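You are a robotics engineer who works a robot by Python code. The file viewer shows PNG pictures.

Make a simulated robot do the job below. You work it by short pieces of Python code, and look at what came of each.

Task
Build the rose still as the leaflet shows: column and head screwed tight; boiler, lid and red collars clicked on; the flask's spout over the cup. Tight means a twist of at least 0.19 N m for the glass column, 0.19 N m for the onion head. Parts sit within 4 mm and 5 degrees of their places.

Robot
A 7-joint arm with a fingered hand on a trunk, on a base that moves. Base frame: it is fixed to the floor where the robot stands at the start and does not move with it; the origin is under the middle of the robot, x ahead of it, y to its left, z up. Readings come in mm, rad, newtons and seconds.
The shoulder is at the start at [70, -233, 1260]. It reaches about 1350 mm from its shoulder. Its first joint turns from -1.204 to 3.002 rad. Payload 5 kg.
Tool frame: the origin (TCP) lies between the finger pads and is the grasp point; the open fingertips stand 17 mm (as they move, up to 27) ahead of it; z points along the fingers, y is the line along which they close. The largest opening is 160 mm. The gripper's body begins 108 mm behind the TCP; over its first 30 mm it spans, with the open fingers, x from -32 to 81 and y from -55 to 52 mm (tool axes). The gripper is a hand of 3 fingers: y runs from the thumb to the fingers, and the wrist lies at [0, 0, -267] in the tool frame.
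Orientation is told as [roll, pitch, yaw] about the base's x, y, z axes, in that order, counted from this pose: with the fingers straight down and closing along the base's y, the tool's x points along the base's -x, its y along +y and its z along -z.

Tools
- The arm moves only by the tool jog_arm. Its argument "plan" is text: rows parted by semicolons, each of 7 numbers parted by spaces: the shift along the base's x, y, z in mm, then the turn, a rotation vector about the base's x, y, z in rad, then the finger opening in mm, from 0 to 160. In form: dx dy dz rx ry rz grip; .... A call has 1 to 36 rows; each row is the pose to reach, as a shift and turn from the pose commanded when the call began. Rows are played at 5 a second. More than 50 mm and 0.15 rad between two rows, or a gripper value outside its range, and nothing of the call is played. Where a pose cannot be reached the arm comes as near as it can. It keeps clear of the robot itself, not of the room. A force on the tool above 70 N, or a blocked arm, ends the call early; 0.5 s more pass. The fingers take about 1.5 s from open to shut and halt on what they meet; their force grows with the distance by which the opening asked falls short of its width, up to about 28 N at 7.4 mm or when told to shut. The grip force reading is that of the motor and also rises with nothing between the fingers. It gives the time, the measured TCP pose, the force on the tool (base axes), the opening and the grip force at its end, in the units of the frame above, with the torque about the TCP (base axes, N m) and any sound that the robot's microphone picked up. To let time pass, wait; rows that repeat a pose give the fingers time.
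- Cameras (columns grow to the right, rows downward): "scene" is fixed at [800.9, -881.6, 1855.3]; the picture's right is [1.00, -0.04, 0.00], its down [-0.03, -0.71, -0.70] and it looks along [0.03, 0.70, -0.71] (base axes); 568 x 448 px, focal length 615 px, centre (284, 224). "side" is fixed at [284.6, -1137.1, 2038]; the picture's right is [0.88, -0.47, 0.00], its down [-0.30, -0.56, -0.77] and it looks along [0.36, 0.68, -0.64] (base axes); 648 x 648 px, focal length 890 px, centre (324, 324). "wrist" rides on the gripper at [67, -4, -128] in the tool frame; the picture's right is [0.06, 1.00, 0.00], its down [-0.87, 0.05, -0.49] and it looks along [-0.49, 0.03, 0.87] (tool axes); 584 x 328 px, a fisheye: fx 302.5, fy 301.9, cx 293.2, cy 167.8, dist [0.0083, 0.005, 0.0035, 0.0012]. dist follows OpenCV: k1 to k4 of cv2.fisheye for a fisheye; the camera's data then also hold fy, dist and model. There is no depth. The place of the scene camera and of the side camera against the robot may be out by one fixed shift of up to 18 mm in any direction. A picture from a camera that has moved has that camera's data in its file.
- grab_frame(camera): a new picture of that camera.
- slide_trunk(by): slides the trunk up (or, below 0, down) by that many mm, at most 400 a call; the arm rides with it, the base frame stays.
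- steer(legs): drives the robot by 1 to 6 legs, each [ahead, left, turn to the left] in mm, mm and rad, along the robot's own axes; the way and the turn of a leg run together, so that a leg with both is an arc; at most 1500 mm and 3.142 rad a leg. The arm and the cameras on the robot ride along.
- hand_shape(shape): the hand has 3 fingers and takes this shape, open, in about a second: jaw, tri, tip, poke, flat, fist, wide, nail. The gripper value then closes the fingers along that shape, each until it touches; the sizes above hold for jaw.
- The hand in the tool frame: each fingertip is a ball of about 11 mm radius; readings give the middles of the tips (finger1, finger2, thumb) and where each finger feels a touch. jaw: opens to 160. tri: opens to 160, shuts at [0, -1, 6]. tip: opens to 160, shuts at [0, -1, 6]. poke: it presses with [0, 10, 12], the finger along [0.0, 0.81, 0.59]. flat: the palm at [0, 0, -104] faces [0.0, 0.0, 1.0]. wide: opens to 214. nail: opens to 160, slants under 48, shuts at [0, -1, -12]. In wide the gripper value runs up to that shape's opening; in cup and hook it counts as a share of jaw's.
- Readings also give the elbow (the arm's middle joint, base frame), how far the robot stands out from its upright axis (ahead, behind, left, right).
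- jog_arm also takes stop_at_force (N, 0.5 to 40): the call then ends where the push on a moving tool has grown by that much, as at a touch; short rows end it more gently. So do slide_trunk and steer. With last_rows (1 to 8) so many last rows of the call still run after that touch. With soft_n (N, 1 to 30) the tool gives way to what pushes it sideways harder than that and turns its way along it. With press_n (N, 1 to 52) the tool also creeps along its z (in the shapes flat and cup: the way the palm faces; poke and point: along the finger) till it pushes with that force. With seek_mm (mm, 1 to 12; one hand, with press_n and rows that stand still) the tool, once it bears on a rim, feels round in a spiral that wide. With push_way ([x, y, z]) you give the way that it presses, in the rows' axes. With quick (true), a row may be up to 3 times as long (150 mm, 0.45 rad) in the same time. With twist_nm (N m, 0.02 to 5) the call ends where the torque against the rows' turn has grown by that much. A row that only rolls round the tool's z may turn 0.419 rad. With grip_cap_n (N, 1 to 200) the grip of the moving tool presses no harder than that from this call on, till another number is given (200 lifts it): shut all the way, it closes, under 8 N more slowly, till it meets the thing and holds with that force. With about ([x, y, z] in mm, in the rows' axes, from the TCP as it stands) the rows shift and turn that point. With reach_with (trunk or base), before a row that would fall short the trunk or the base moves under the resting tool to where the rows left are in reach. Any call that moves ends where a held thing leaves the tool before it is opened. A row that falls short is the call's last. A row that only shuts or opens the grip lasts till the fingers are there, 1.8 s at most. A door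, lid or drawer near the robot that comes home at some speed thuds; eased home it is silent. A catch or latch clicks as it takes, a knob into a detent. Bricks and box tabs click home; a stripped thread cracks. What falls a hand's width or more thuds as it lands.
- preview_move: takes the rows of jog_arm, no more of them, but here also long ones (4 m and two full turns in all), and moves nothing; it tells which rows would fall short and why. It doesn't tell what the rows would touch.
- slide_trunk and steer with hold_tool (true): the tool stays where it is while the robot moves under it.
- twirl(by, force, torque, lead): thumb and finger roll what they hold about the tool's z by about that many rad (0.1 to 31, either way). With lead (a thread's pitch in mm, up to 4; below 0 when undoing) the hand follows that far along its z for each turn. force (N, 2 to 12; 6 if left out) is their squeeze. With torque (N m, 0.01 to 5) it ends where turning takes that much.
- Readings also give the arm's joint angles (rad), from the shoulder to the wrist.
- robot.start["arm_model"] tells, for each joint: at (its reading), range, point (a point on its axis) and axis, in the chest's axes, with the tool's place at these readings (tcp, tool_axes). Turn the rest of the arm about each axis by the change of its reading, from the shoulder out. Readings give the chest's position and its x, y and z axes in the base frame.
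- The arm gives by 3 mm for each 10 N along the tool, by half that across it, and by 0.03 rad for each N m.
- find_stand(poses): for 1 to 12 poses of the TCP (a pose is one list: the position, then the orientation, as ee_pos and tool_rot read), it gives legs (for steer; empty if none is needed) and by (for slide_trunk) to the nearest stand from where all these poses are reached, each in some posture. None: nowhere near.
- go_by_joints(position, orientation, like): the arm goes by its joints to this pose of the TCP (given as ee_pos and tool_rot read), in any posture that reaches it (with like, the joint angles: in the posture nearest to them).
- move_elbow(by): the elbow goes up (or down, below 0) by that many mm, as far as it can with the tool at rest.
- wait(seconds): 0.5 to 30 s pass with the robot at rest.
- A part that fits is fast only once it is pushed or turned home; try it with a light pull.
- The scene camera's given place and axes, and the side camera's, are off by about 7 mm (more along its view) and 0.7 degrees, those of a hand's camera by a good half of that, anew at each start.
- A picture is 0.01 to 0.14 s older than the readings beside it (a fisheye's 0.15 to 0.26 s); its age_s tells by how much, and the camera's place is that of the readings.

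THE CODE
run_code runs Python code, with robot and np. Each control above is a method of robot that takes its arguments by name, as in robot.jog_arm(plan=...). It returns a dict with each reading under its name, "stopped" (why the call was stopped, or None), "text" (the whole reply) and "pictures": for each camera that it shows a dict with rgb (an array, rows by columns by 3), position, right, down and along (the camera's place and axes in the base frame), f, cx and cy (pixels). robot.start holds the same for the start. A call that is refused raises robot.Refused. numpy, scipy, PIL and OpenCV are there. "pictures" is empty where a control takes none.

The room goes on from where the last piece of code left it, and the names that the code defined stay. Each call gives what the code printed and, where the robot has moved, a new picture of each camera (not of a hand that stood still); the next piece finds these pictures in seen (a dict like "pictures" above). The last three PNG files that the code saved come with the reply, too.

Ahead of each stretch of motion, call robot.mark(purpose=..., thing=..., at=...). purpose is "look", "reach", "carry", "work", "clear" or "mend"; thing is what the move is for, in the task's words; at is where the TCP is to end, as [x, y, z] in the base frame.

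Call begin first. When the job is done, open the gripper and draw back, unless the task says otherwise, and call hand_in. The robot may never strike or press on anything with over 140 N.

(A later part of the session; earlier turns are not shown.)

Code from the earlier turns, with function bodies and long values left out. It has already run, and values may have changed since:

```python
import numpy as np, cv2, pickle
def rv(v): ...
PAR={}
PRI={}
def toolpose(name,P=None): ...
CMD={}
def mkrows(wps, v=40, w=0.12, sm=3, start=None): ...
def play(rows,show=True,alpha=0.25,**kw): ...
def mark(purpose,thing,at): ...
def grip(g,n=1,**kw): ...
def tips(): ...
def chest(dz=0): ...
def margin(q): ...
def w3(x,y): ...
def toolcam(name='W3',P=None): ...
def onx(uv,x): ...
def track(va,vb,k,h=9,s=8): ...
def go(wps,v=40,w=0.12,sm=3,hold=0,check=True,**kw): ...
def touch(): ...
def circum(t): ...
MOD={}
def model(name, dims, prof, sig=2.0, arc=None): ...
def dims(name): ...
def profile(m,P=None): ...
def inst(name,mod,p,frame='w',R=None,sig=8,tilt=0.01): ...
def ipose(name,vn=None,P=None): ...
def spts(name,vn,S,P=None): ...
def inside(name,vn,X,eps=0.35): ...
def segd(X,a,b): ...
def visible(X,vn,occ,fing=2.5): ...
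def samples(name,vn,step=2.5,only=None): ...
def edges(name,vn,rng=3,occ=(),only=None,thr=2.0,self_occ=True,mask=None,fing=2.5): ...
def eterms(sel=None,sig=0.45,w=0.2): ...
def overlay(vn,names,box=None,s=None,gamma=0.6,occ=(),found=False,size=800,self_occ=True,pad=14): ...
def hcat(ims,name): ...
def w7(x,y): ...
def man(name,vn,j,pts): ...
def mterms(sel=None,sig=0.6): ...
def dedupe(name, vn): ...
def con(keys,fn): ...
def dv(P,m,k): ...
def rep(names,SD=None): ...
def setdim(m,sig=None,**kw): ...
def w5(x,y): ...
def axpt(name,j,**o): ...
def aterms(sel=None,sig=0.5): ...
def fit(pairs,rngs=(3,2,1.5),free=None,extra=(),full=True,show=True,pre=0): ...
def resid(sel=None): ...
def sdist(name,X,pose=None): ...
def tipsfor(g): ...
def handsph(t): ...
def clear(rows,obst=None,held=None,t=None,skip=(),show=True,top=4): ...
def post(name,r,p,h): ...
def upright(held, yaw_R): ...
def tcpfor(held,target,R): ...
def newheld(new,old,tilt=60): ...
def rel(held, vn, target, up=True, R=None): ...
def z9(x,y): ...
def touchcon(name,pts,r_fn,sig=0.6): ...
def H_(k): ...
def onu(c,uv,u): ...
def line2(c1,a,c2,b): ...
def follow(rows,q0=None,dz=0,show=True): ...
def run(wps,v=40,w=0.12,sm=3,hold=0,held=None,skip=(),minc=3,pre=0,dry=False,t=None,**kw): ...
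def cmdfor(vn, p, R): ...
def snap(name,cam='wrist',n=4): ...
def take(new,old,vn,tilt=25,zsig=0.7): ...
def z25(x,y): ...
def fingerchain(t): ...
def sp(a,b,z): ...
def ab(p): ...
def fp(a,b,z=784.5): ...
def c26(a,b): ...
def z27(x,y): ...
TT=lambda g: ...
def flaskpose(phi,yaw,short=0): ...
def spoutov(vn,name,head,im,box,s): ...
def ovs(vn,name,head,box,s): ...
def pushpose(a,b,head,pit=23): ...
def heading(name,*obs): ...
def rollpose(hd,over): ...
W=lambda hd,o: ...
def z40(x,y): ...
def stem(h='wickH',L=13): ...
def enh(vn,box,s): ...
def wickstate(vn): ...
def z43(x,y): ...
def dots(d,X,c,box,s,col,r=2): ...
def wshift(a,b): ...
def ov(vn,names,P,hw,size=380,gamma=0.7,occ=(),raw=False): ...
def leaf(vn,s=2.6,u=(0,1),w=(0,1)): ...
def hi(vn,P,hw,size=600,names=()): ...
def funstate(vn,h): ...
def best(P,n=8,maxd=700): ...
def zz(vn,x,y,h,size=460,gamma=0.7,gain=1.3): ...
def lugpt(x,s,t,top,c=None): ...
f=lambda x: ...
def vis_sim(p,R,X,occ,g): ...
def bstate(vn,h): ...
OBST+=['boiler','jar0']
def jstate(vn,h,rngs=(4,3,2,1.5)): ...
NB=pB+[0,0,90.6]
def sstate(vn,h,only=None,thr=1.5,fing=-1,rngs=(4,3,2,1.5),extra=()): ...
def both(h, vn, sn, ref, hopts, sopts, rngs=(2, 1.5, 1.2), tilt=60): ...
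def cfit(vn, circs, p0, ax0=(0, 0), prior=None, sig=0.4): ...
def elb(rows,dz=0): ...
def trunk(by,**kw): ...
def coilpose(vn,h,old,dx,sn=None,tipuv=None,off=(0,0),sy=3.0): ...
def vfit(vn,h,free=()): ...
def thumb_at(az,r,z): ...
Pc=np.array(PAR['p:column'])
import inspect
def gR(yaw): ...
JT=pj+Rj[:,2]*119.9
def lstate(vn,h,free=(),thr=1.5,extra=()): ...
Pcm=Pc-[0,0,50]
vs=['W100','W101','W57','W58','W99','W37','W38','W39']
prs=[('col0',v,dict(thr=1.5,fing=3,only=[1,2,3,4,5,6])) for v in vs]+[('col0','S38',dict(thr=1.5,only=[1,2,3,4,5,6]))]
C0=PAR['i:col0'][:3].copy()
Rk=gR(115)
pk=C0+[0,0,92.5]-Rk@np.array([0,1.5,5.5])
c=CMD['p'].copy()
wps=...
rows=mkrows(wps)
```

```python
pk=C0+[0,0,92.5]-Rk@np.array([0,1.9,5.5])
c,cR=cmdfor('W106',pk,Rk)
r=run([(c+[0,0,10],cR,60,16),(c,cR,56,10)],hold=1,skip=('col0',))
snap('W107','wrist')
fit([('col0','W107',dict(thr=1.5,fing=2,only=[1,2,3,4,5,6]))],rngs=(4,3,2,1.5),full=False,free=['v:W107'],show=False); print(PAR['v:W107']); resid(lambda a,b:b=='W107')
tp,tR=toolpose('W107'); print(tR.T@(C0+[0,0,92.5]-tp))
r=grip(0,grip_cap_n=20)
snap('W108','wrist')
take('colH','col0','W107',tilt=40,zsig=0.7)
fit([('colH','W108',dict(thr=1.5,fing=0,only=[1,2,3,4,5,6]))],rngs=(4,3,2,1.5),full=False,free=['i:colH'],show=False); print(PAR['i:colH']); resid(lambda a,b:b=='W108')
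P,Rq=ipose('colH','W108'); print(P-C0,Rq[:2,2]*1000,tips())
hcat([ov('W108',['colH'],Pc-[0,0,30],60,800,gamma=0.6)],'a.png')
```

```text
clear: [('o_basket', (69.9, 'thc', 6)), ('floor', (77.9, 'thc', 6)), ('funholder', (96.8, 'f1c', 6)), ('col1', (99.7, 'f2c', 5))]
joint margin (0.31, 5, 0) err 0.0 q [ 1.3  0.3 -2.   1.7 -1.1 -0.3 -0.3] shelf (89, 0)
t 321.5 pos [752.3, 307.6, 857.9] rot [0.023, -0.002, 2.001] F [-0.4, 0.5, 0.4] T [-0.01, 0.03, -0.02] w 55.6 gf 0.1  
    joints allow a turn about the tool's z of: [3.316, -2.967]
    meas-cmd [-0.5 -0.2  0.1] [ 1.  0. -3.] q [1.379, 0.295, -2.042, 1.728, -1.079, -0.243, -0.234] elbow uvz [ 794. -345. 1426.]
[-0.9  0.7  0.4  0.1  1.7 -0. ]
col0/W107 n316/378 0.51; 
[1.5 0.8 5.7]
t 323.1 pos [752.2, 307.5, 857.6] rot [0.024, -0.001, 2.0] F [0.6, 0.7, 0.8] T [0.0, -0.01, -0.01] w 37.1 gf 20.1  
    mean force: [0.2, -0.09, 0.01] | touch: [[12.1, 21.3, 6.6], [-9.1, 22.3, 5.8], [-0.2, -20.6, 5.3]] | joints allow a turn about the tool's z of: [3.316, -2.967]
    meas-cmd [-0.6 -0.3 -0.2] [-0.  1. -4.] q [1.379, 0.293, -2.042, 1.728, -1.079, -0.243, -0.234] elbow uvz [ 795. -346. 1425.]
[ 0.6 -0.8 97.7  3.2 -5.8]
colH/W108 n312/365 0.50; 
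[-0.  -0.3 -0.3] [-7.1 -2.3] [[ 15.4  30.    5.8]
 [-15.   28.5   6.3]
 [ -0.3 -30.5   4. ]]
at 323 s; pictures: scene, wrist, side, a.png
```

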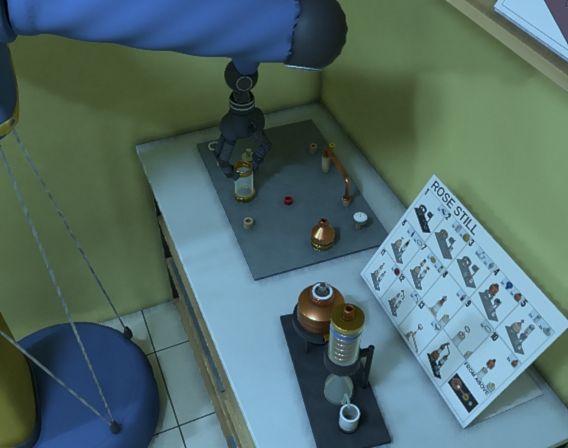

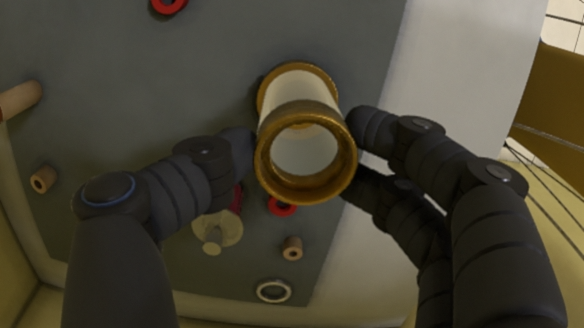

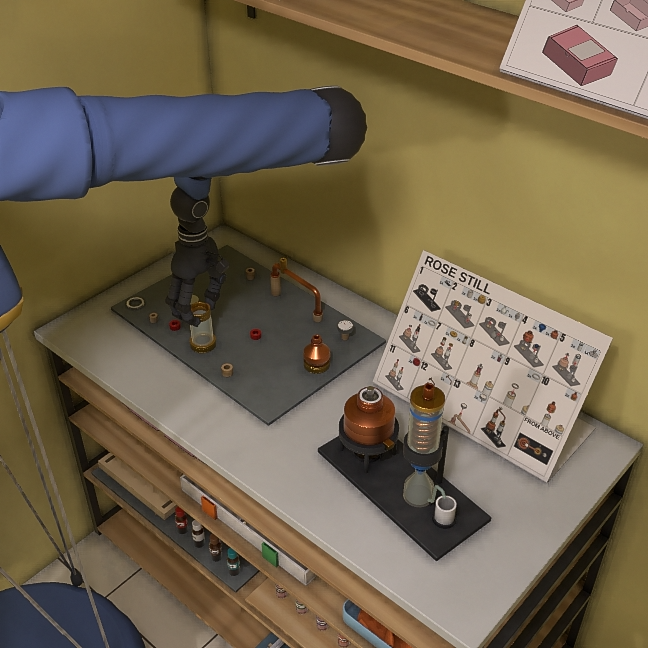

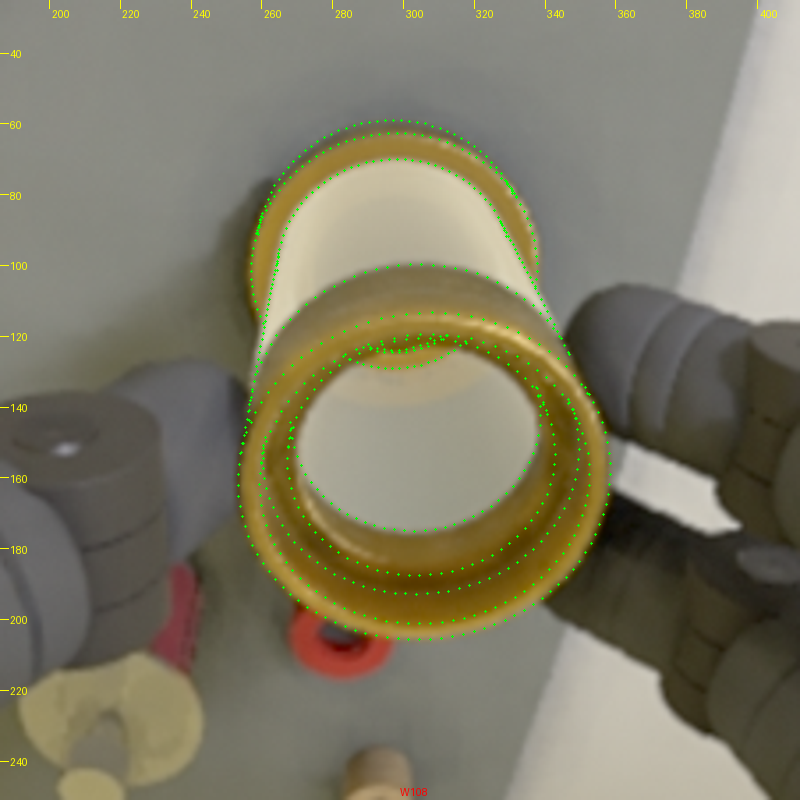

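```python
if 'col0' in OBST: OBST.remove('col0')
Rs=upright('colH',gR(222)); ph=tcpfor('colH',NB+[0,0,7],Rs); print(ph)
c=CMD['p'].copy()
mark('carry','glass column',(ph-[0,0,10]).tolist())
wps=[(c+[0,0,45],CMD['R'],0,14),(c+[15,-30,125],gR(128),0),(np.array([885,-40,1058]),gR(205),0),(ph+[0,0,38],Rs,0),(ph,Rs,0,12)]
r=run(wps,hold=4,held='colH',minc=-1,skip=('sieve',),dry=True)
rows=mkrows(wps); print([np.round(x[0]-ph).tolist() for x in rows[-10:]])
```

```text
[ 908.6 -139.5 1017.4]
clear: [('floor*', (-3.2, 'held', 0)), ('boiler*', (7.0, 'held', 24)), ('col1*', (52.3, 'held', 0)), ('lid', (52.6, 'f2b', 28))]
joint margin (0.23, 5, 18) err 0.0 q [ 1.6  1.1 -2.1  2.  -1.2 -0.2 -2.7] shelf (76, 6)
29 rows
[[-45.0, 157.0, 27.0], [-35.0, 130.0, 33.0], [-25.0, 99.0, 38.0], [-16.0, 65.0, 39.0], [-7.0, 31.0, 38.0], [-2.0, 9.0, 32.0], [-0.0, 0.0, 23.0], [-0.0, 0.0, 12.0], [-0.0, 0.0, 4.0], [-0.0, 0.0, 0.0]]
at 323 s; pictures: none, as the robot has not moved
```

```python
r=run(wps,hold=4,held='colH',minc=-4,skip=('sieve',))
snap('W109','wrist'); snap('S45','side',4); snap('C42','scene',4)
newheld('colH2','colH',tilt=40); PRI['i:colH2'][1][2]=0.7
p,R=sstate('W109','colH2',only=[1,2,3,4,5,6],fing=0)
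hcat([ov('W109',['colH2','boiler'],NB+[0,0,30],75,900,gamma=0.7),ov('S45',['boiler'],NB+[0,0,20],55,600,gamma=0.7),ov('C42',['boiler'],NB+[0,0,20],55,600,gamma=0.7)],'a.png')
```

```text
clear: [('floor*', (-3.2, 'held', 0)), ('boiler*', (7.0, 'held', 24)), ('col1*', (52.3, 'held', 0)), ('lid', (52.6, 'f2b', 28))]
joint margin (0.23, 5, 18) err 0.0 q [ 1.6  1.1 -2.1  2.  -1.2 -0.2 -2.7] shelf (76, 6)
t 329.0 pos [908.2, -140.3, 1016.7] rot [0.027, 0.001, -2.409] F [-0.7, -0.2, -1.5] T [-0.01, 0.03, 0.02] w 37.2 gf 19.8  
    mean force: [0.21, 0.07, -1.71] | touch: [[11.6, 20.8, 6.6], [-11.4, 21.5, 4.8], [-1.1, -21.1, 4.4]] | joints allow a turn about the tool's z of: [5.76, -0.349]
    meas-cmd [-0.4 -0.8 -0.7] [ 4.  1. -0.] q [1.737, 1.119, -2.183, 1.984, -1.129, -0.143, -2.7] elbow uvz [ 530. -706. 1574.]
W109 in hand [  1.5  -0.9  98.6 -17.8 -10.8] base-neck [0.96, 1.06, 4.27] tilt [-17.7 -15.1] [ 0.4  0.7 -1.   0.2 -0.   0. ]
colH2/W109 n289/358 0.69; tripod/W109 n54/99 0.48; boiler/W109 n81/83 0.43;
at 329 s; pictures: scene, wrist, side
```

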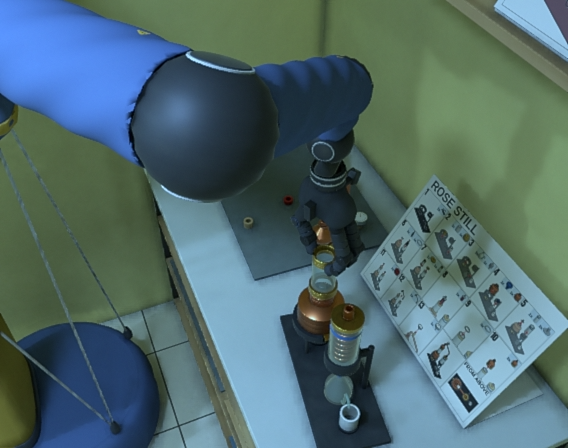

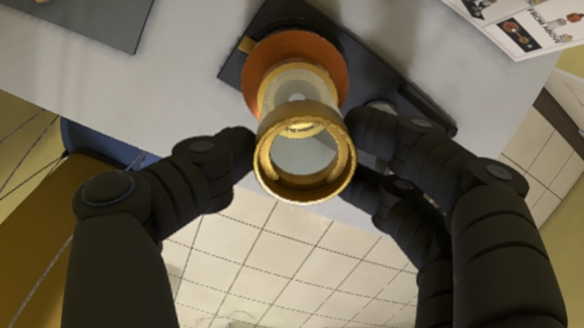

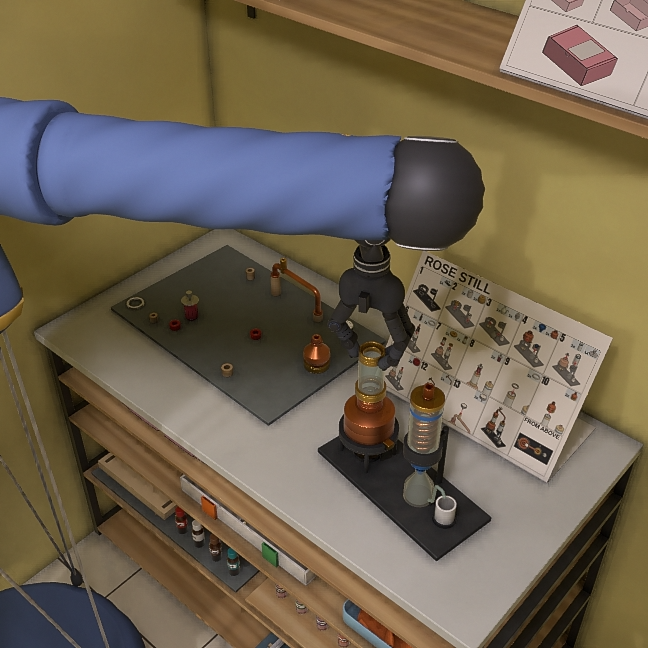

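```python
hcat([ov('W109',['colH2','boiler'],NB+[0,0,40],70,800,gamma=0.7),ov('W109',[],NB+[0,0,40],70,800,gamma=0.7)],'a.png')
inst('colW','column',p,tilt=40); PAR['i:colW'][3:]=[-R[1,2]*1000,R[0,2]*1000]
hcat([ov('S45',['boiler','colW'],NB+[0,0,45],70,800,gamma=0.7),ov('C42',['boiler','colW'],NB+[0,0,45],70,800,gamma=0.7)],'b.png')
```

```text
at 329 s; pictures: a.png, b.png
```

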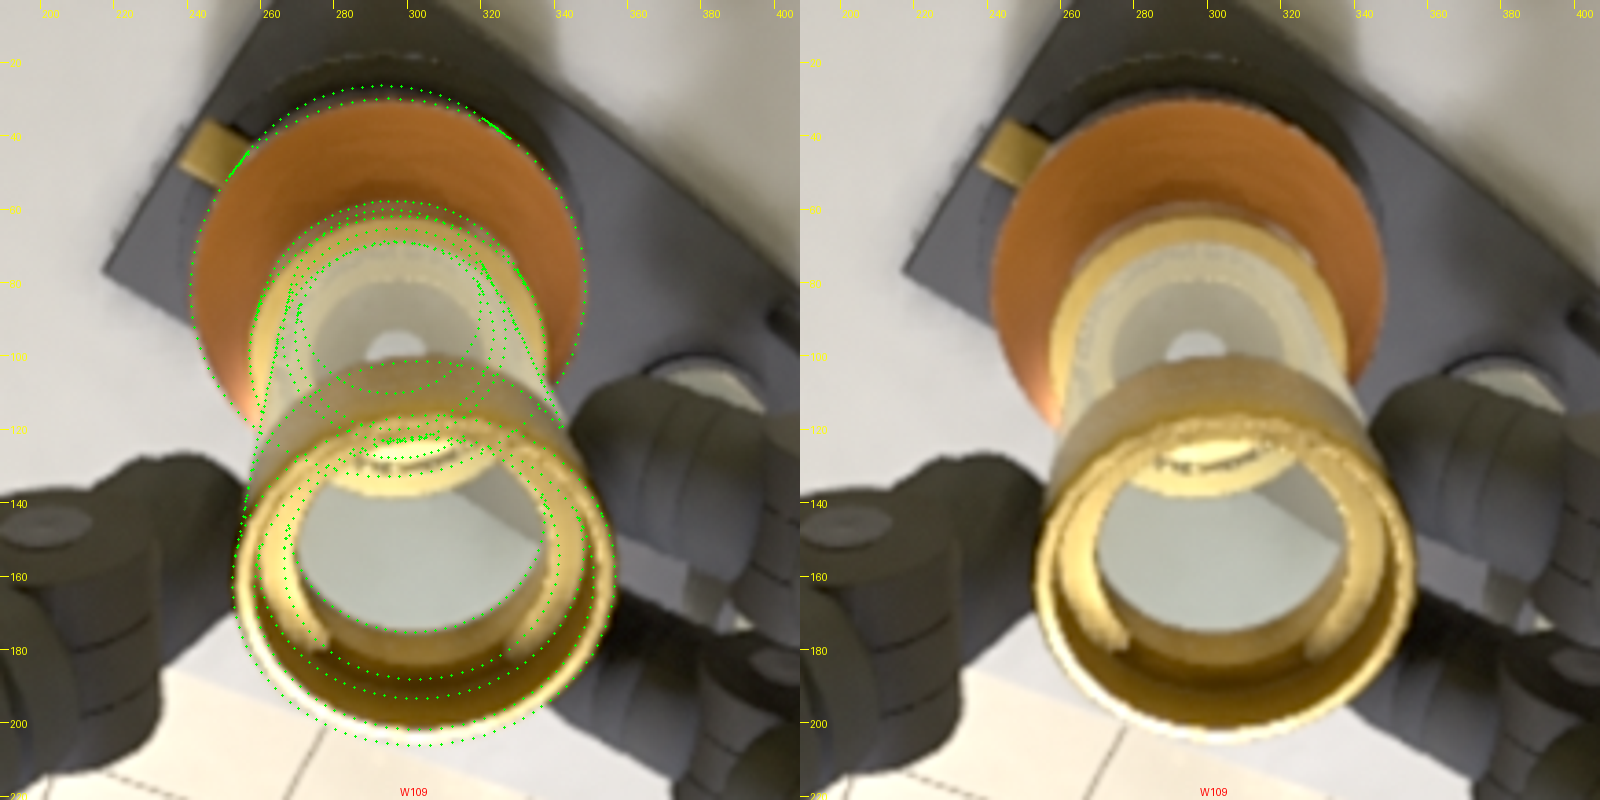

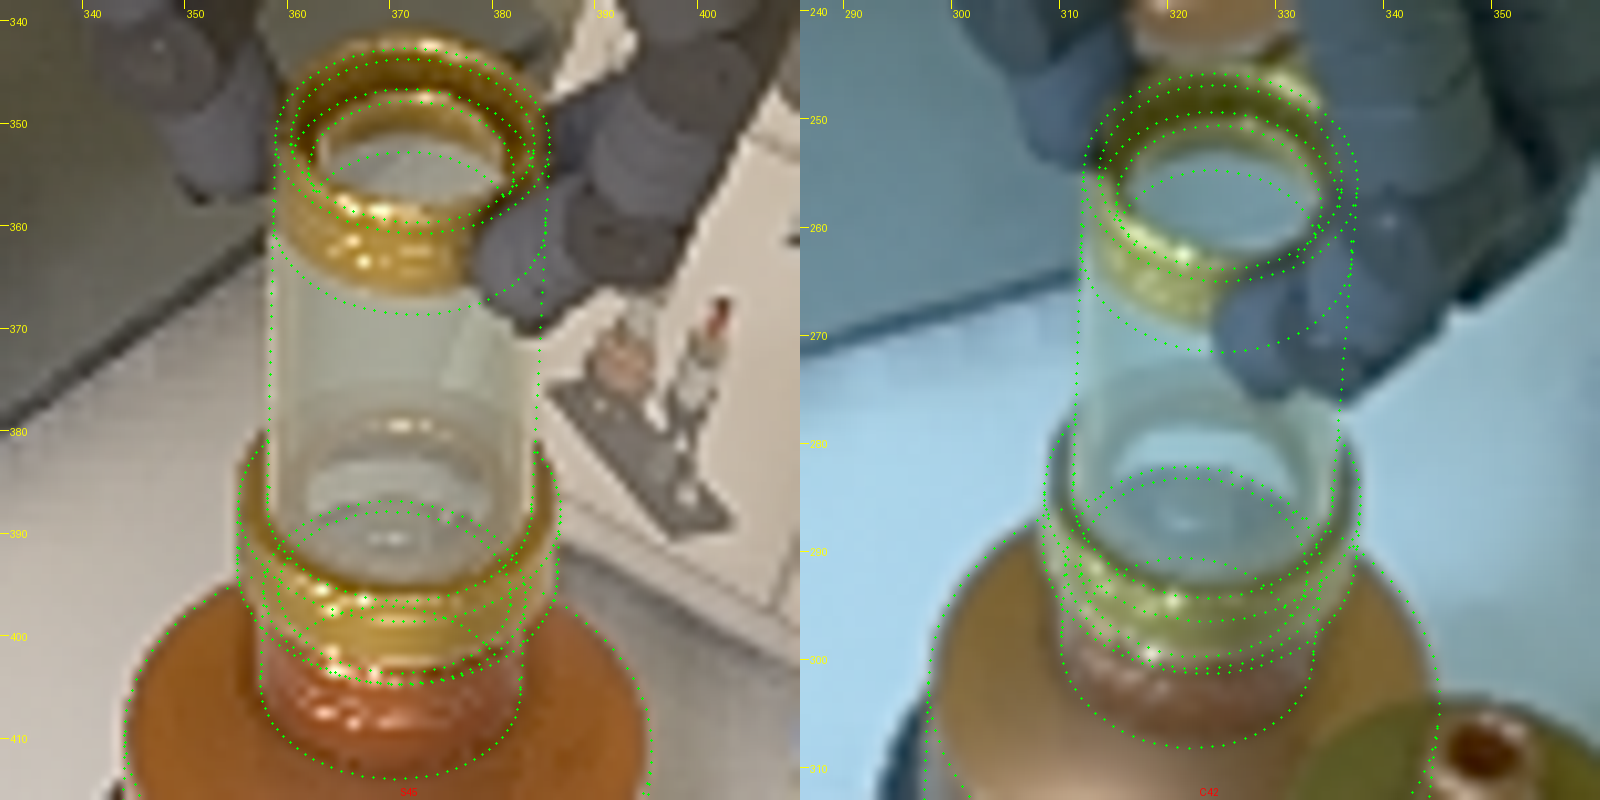

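```python
def wfit(name,wv,fixed,only,wonly=None,ref=None,occ=(),thr=1.5,rngs=(3,2,1.5,1.2)):
    prs=[(name,wv,dict(thr=thr,fing=0,only=wonly or only))]+[(name,v,dict(thr=thr,only=only,occ=list(occ))) for v in fixed]
    prs+=ref if ref is not None else [('tripod',wv,dict(thr=1.0,only=[1,2],occ=['boiler',name,'jar'])),('boiler',wv,dict(thr=1.5,only=[2],occ=[name,'jar']))]
    fit(prs,rngs=rngs,full=False,free=['i:'+name,'v:'+wv],show=False)
    p,R=ipose(name,wv); tp,tR=toolpose(wv)
    print(name,'base',p.round(2).tolist(),'tilt',(R[:2,2]*1000).round(1),'in hand',(tR.T@(p-tp)).round(2).tolist(),'v',PAR['v:'+wv]); resid(lambda a,b:a==name or b==wv); return p,R
p,R=wfit('colW','W109',['S45','C42'],[1,2,3,4,5,6])
print(p-NB)
hcat([ov('W109',['boiler','colW'],NB+[0,0,45],70,640,gamma=0.7),ov('S45',['boiler','colW'],NB+[0,0,45],70,640,gamma=0.7),ov('C42',['boiler','colW'],NB+[0,0,45],70,640,gamma=0.7)],'b.png')
```

```text
colW base [911.35, -139.45, 919.2] tilt [-16.1  -9.9] in hand [1.55, -0.89, 97.59] v [ 0.3  1.   0.3 -0.6 -0.3  0. ]
colH2/W109 n289/358 0.69; tripod/W109 n50/99 0.47; boiler/W109 n70/76 0.33; colW/W109 n245/358 0.48; colW/S45 n137/170 0.47; colW/C42 n105/157 0.45; 
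[1.  1.4 6.5]
at 329 s; pictures: b.png
```

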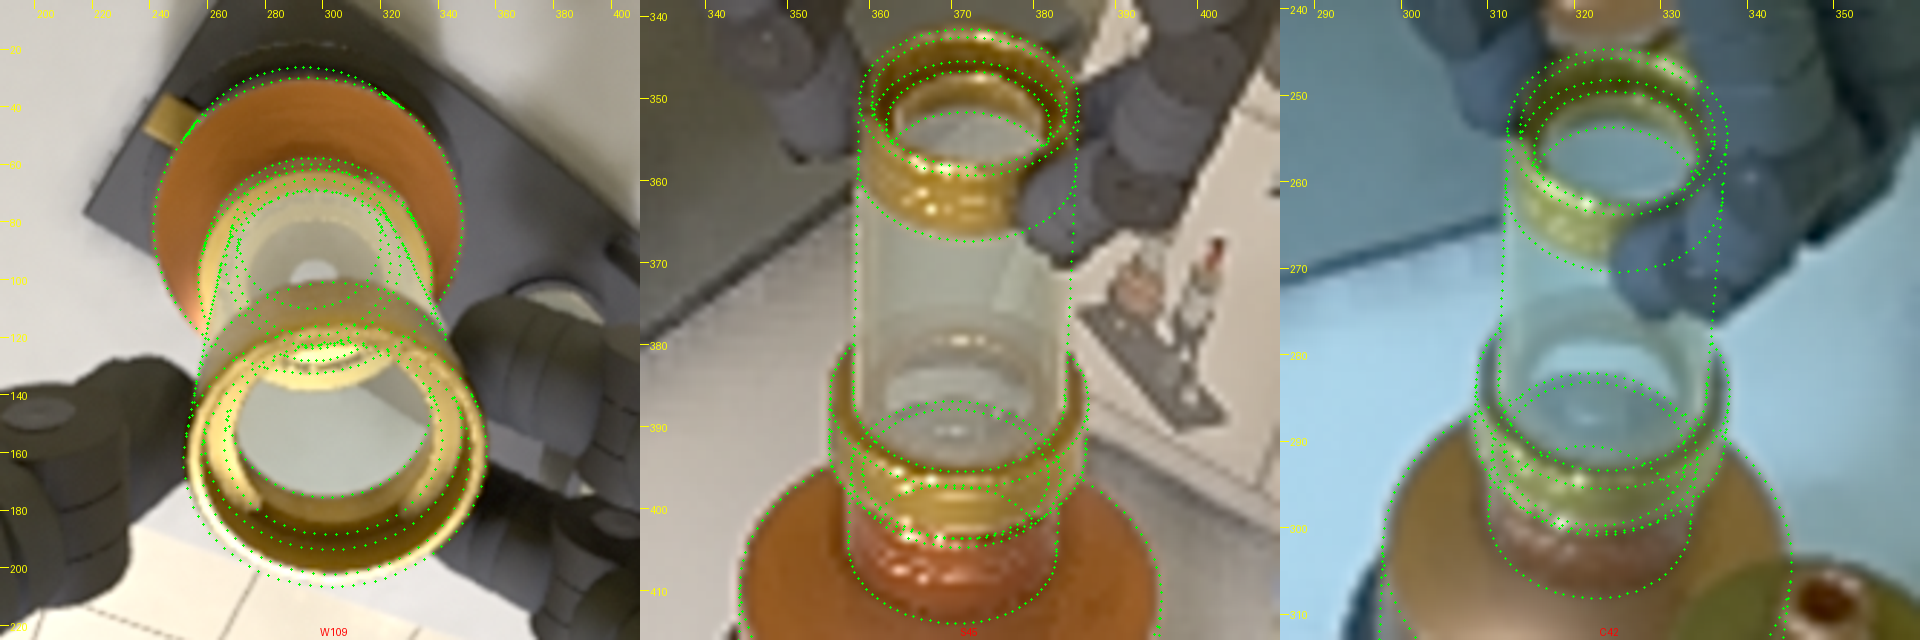

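```python
from scipy.spatial.transform import Rotation as Rot
def align(p,R,target,vn):
    ax=np.cross(R[:,2],[0,0,1.]); D=rv(ax); tp,tR=toolpose(vn)
    return cmdfor(vn,np.array(target)+D@(tp-p),D@tR)
c,cR=align(p,R,NB,'W109'); print(c,CMD['p'])
r=go([(c+[0,0,4],cR,0,2),(c+[0,0,-16],cR,0,2.5)],sm=1,check=False,stop_at_force=4)
snap('W110','wrist'); snap('S46','side',4); snap('C43','scene',4)
tp,tR=toolpose('W110')
inst('colW2','column',tp+tR@np.array([1.5,-0.9,97.6]),tilt=40)
p,R=wfit('colW2','W110',['S46','C43'],[1,2,3,4,5,6]); print(p-NB)
hcat([ov('W110',['boiler','colW2'],NB+[0,0,45],70,640,gamma=0.7),ov('S46',['colW2'],NB+[0,0,35],70,640,gamma=0.7),ov('C43',['colW2'],NB+[0,0,35],70,640,gamma=0.7)],'b.png')
```

```text
[ 909.2 -139.9 1011. ] [ 908.6 -139.5 1017.4]
t 331.0 pos [907.7, -140.0, 1006.3] rot [0.024, -0.016, -2.412] F [-1.3, -0.9, 1.0] T [-0.03, 0.01, -0.02] w 37.2 gf 19.3 STOP: stopped in row 7: the force on the tool changed by as much as was asked; the commanded pose now lies on the row's line, as far along as the tool got
    touch: [[12.4, 20.9, 5.5], [-11.4, 21.4, 5.5], [-1.0, -21.4, 4.6]] | joints allow a turn about the tool's z of: [5.76, -0.349] | heard: pop | stopped in row 7: the force on the tool changed by as much as was asked; the commanded pose now lies on the row's line, as far along as the tool got
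    meas-cmd [-1.5 -0.1 11.3] [ 5. -1. -4.] q [1.717, 1.107, -2.183, 1.965, -1.124, -0.14, -2.704] elbow uvz [ 534. -703. 1566.]
colW2 base [909.96, -140.95, 908.15] tilt [ 4.7 -0.9] in hand [1.62, -0.91, 96.87] v [ 0.5 -0.2 -0.7 -0.5 -0.9 -0. ]
colW2/W110 n263/359 0.48; colW2/S46 n134/169 0.44; colW2/C43 n114/154 0.48; tripod/W110 n55/101 0.45; boiler/W110 n69/76 0.32; 
[-0.4 -0.1 -4.6]
at 331 s; pictures: scene, wrist, side, b.png
```

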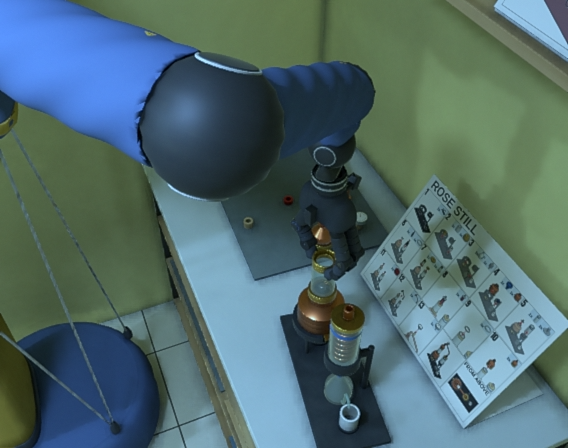

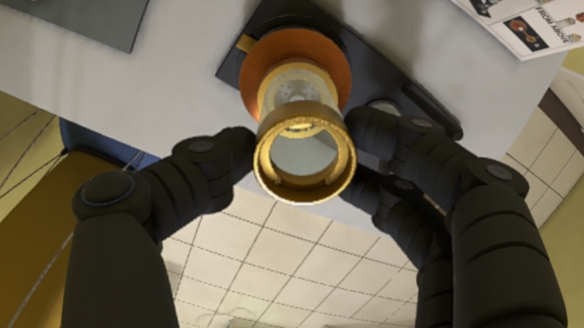

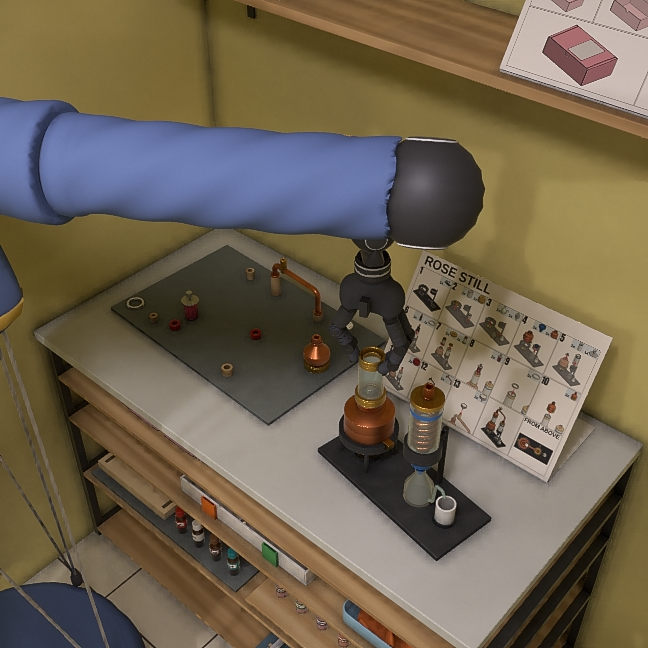

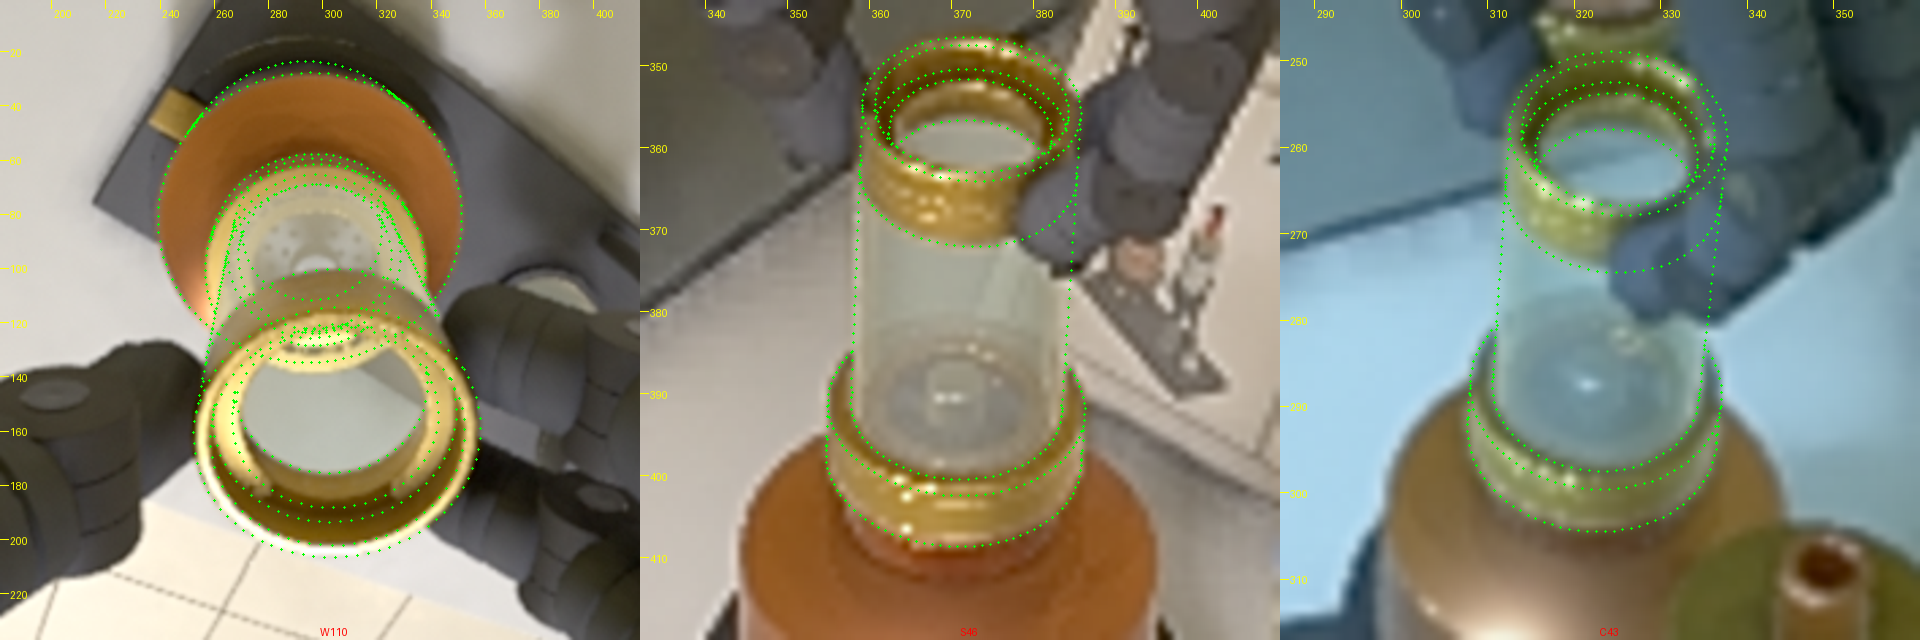

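```python
def screw(ang,d,step=0.13,g=0,ramp=True,hold=0,**kw):
    # clockwise about the vertical axis at CMD.p+d
    p0=CMD['p'].copy(); R0=CMD['R'].copy(); A=p0+d
    n=int(np.ceil(abs(ang)/step)); th=np.linspace(0,ang,n+1)[1:]
    rows=[(A-rv([0,0,-t])@d,rv([0,0,-t])@R0,g) for t in th]; rows+=[rows[-1]]*hold
    r=play(rows,**kw); return r
tp,tR=toolpose('W110'); k=(tp[2]-p[2])/R[2,2]; d=p+R[:,2]*k-tp; d[2]=0
dT=tR.T@d; print(d,dT,CMD['p'],tp)
mark('work','glass column',CMD['p'].tolist())
r=screw(1.55,d,press_n=3,twist_nm=0.15,hold=2)
print(CMD['p'])
snap('W111','wrist'); snap('S47','side',4); snap('C44','scene',4)
tp,tR=toolpose('W111')
inst('colW3','column',[NB[0],NB[1],tp[2]-97],tilt=40)
p,R=wfit('colW3','W111',['S47','C44'],[1,2,3,4,5,6]); print(p-NB)
hcat([ov('W111',['boiler','colW3'],NB+[0,0,45],70,640,gamma=0.7),ov('S47',['colW3'],NB+[0,0,35],70,640,gamma=0.7),ov('C44',['colW3'],NB+[0,0,35],70,640,gamma=0.7)],'b.png')
```

```text
[ 1.6 -1.1  0. ] [0.5 1.9 0. ] [ 907.7 -140.  1006.3] [ 908.8 -139.9 1005. ]
t 334.0 pos [910.5, -138.7, 1003.3] rot [0.024, -0.021, 2.329] F [-1.9, 0.0, 1.1] T [-0.02, 0.03, 0.02] w 37.2 gf 19.6  
    mean force: [-0.78, 1.22, 1.45] | touch: [[11.9, 21.2, 4.9], [-11.3, 22.5, 5.6], [-0.7, -20.7, 4.6]] | joints allow a turn about the tool's z of: [4.189, -1.745]
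    meas-cmd [ 0.1  0.7 -3. ] [4. 3. 8.] q [1.588, 1.14, -2.004, 1.927, -1.192, -0.11, -1.213] elbow uvz [ 522. -712. 1537.]
[ 910.5 -138.7 1003.3]
colW3 base [909.84, -140.18, 907.33] tilt [-0.8 -4.2] in hand [2.24, -1.1, 97.56] v [ 0.  -0.5  1.7 -0.9  0.3 -0. ]
colW3/W111 n273/360 0.44; colW3/S47 n121/169 0.48; colW3/C44 n110/153 0.46; tripod/W111 n55/100 0.59; boiler/W111 n72/76 0.46; 
[-0.5  0.6 -5.4]
at 334 s; pictures: scene, wrist, side, b.png
```

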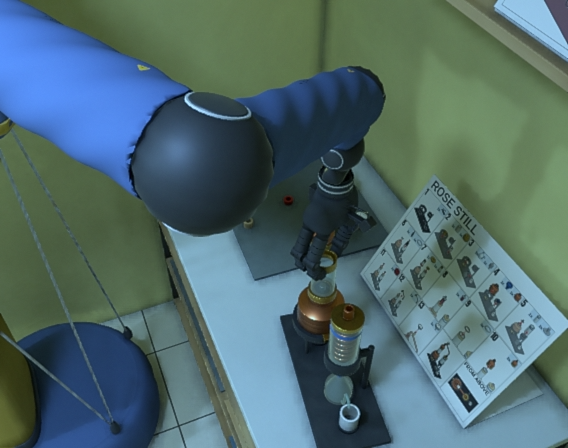

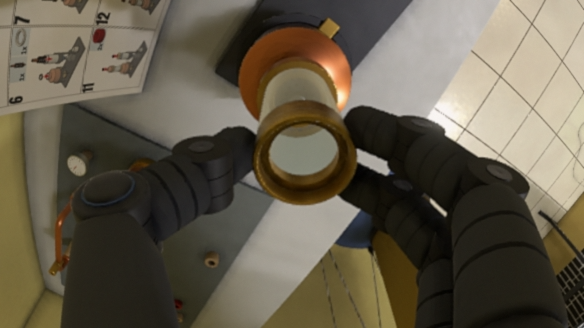

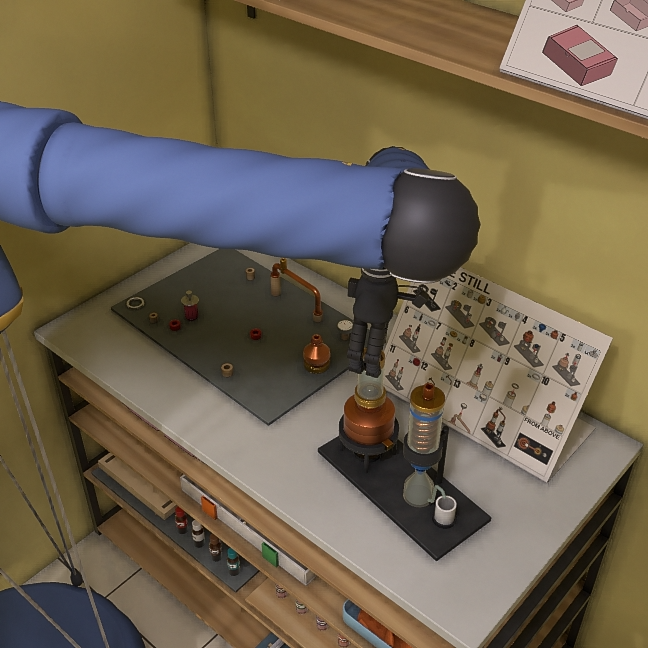

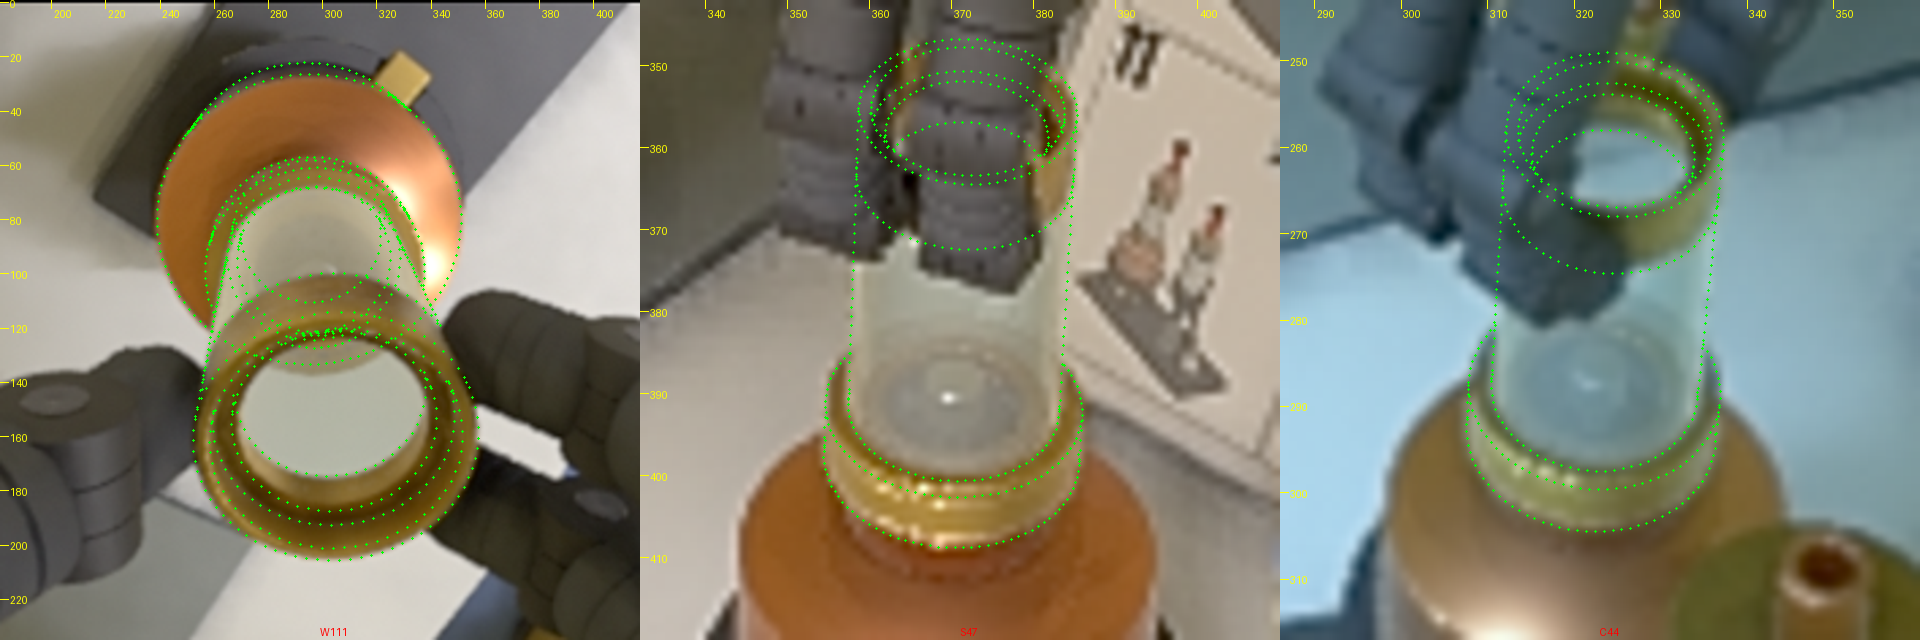

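```python
d=CMD['R']@np.array([0.9,1.7,0]); d[2]=0
r=screw(3.9,d,step=0.112,press_n=3,twist_nm=0.11)
print(CMD['p'])
snap('W112','wrist'); snap('S48','side',4); snap('C45','scene',4)
tp,tR=toolpose('W112')
inst('colW4','column',[NB[0],NB[1],tp[2]-97],tilt=40)
p,R=wfit('colW4','W112',['S48','C45'],[1,2,3,4,5,6]); print(p-NB)
hcat([ov('W112',['boiler','colW4'],NB+[0,0,45],70,640,gamma=0.7),ov('S48',['colW4'],NB+[0,0,35],70,640,gamma=0.7),ov('C45',['colW4'],NB+[0,0,35],70,640,gamma=0.7)],'b.png')
```

```text
t 341.5 pos [908.8, -141.1, 1002.5] rot [0.023, -0.017, -1.577] F [-1.9, 0.3, 0.5] T [-0.02, -0.03, 0.02] w 37.2 gf 20.1  
    touch: [[11.8, 20.2, 4.6], [-10.9, 21.2, 5.5], [-1.2, -21.1, 5.3]] | joints allow a turn about the tool's z of: [0.349, -5.585]
    meas-cmd [ 0.6  0.3 -0.8] [ 4.  1. -6.] q [1.292, 1.18, -1.623, 1.953, -1.326, -0.246, 2.683] elbow uvz [ 497. -719. 1476.]
[ 908.8 -141.1 1002.5]
colW4 base [910.55, -140.64, 906.12] tilt [-0.6 -0.9] in hand [2.45, -0.85, 96.77] v [ 0.5 -0.8  1.1 -1.  -1.   0. ]
colW4/W112 n271/361 0.42; colW4/S48 n126/169 0.44; colW4/C45 n119/154 0.45; tripod/W112 n51/100 0.38; boiler/W112 n67/75 0.40; 
[ 0.2  0.2 -6.6]
at 341 s; pictures: scene, wrist, side, b.png
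```

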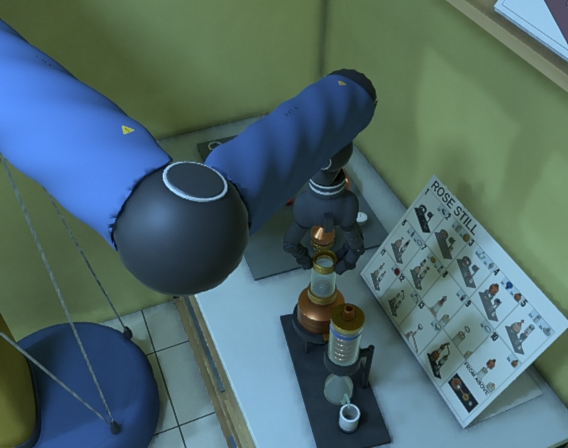

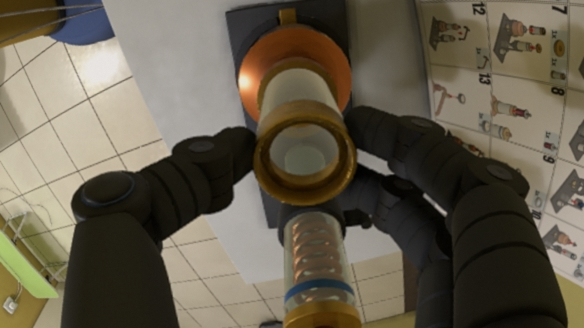

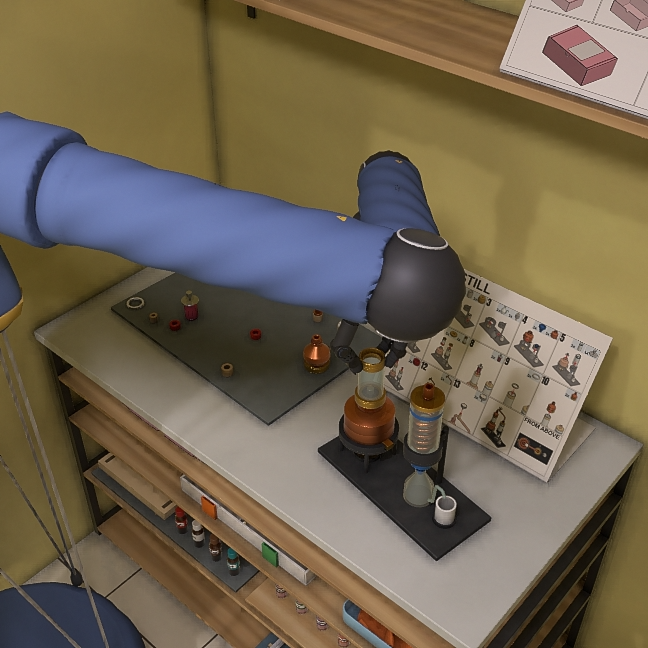

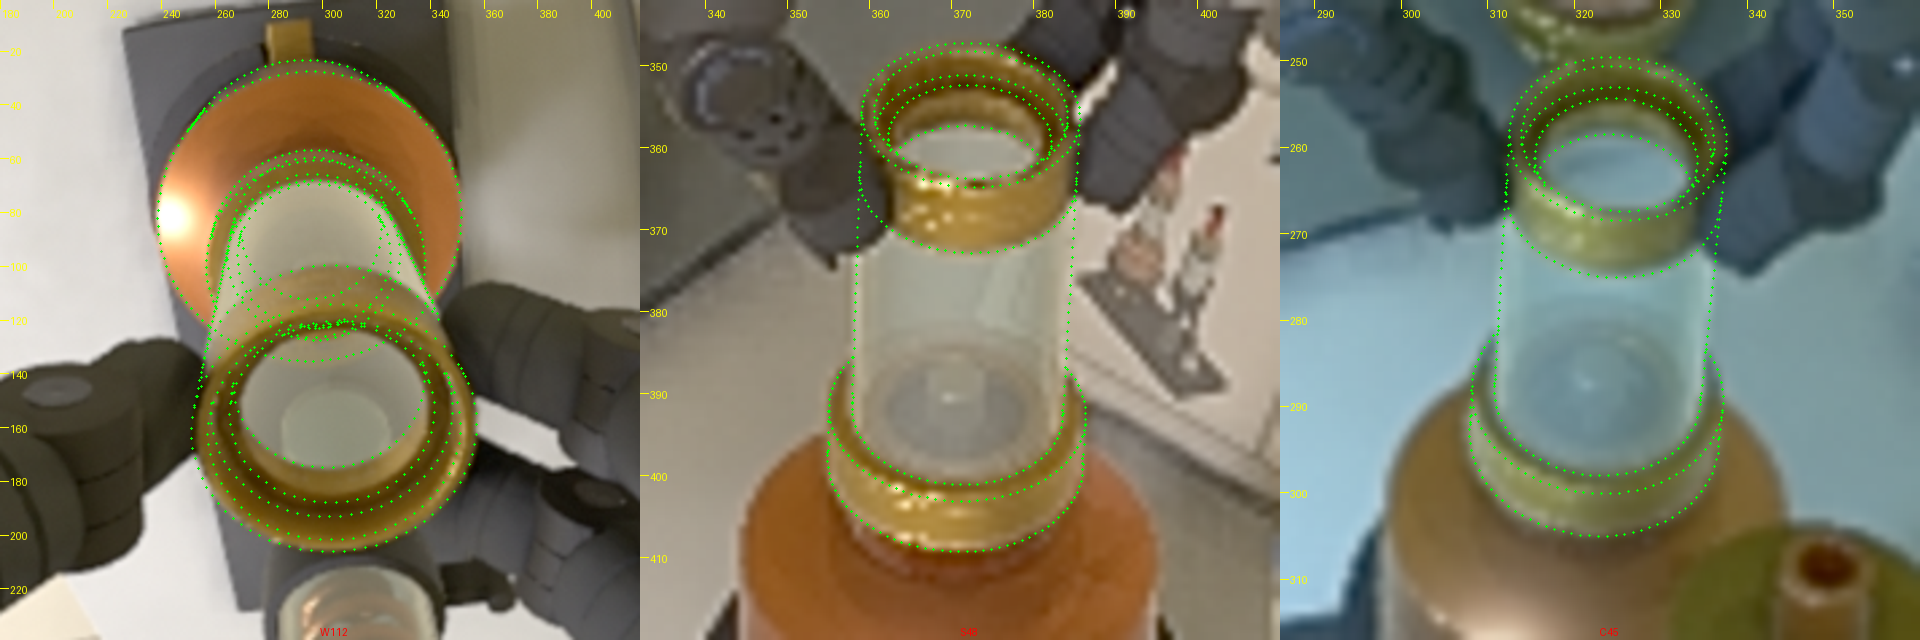

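```python
def rewind(ang,dT,g=60):
    p0=CMD['p'].copy(); R0=CMD['R'].copy(); d=R0@dT; d[2]=0; A=p0+d
    pf=A-rv([0,0,ang])@d; Rf=rv([0,0,ang])@R0
    n=int(np.ceil(ang/0.41))+2
    w=np.ones(n); w[[0,-1]]=0.4; w[[1,-2]]=0.85; th=np.cumsum(w)/w.sum()*ang
    assert np.diff(np.r_[0,th]).max()<0.418
    rows=[(p0,R0@rv([0,0,-t]),g) for t in th[:-1]]+[(pf,Rf,g)] 
    return rows
dT=np.array([0.9,1.7,0])
r=grip(60)
rows=rewind(5.45,dT)
print([round(float(np.linalg.norm(Rot.from_matrix(b[1]@a[1].T).as_rotvec())),3) for a,b in zip(rows[:-1],rows[1:])])
try:
    r=play(rows)
except Exception as e: print('ERR',e)
```

```text
t 342.6 pos [908.5, -141.1, 1000.9] rot [0.022, -0.017, -1.574] F [0.9, 0.3, 0.2] T [-0.01, -0.01, 0.01] w 59.6 gf 0.0  
    mean force: [-0.42, 0.63, 1.06] | joints allow a turn about the tool's z of: [0.349, -5.585]
    meas-cmd [-0.3  0.  -1.6] [0. 1. 3.] q [1.292, 1.18, -1.623, 1.953, -1.325, -0.246, 2.679] elbow uvz [ 497. -719. 1476.]
[0.319, 0.376, 0.376, 0.376, 0.376, 0.376, 0.376, 0.376, 0.376, 0.376, 0.376, 0.376, 0.376, 0.319, 0.152]
t 346.4 pos [908.9, -140.4, 1001.0] rot [0.022, -0.022, -2.406] F [0.0, -0.4, -0.5] T [-0.02, 0.0, -0.01] w 59.7 gf 0.2  
    joints allow a turn about the tool's z of: [5.76, -0.175]
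    meas-cmd [ 0.2 -0.9 -1.5] [-3.  4.  4.] q [1.503, 1.147, -1.895, 1.946, -1.248, -0.185, -2.742] elbow uvz [ 518. -713. 1517.]
at 346 s; pictures: scene, wrist, side
```

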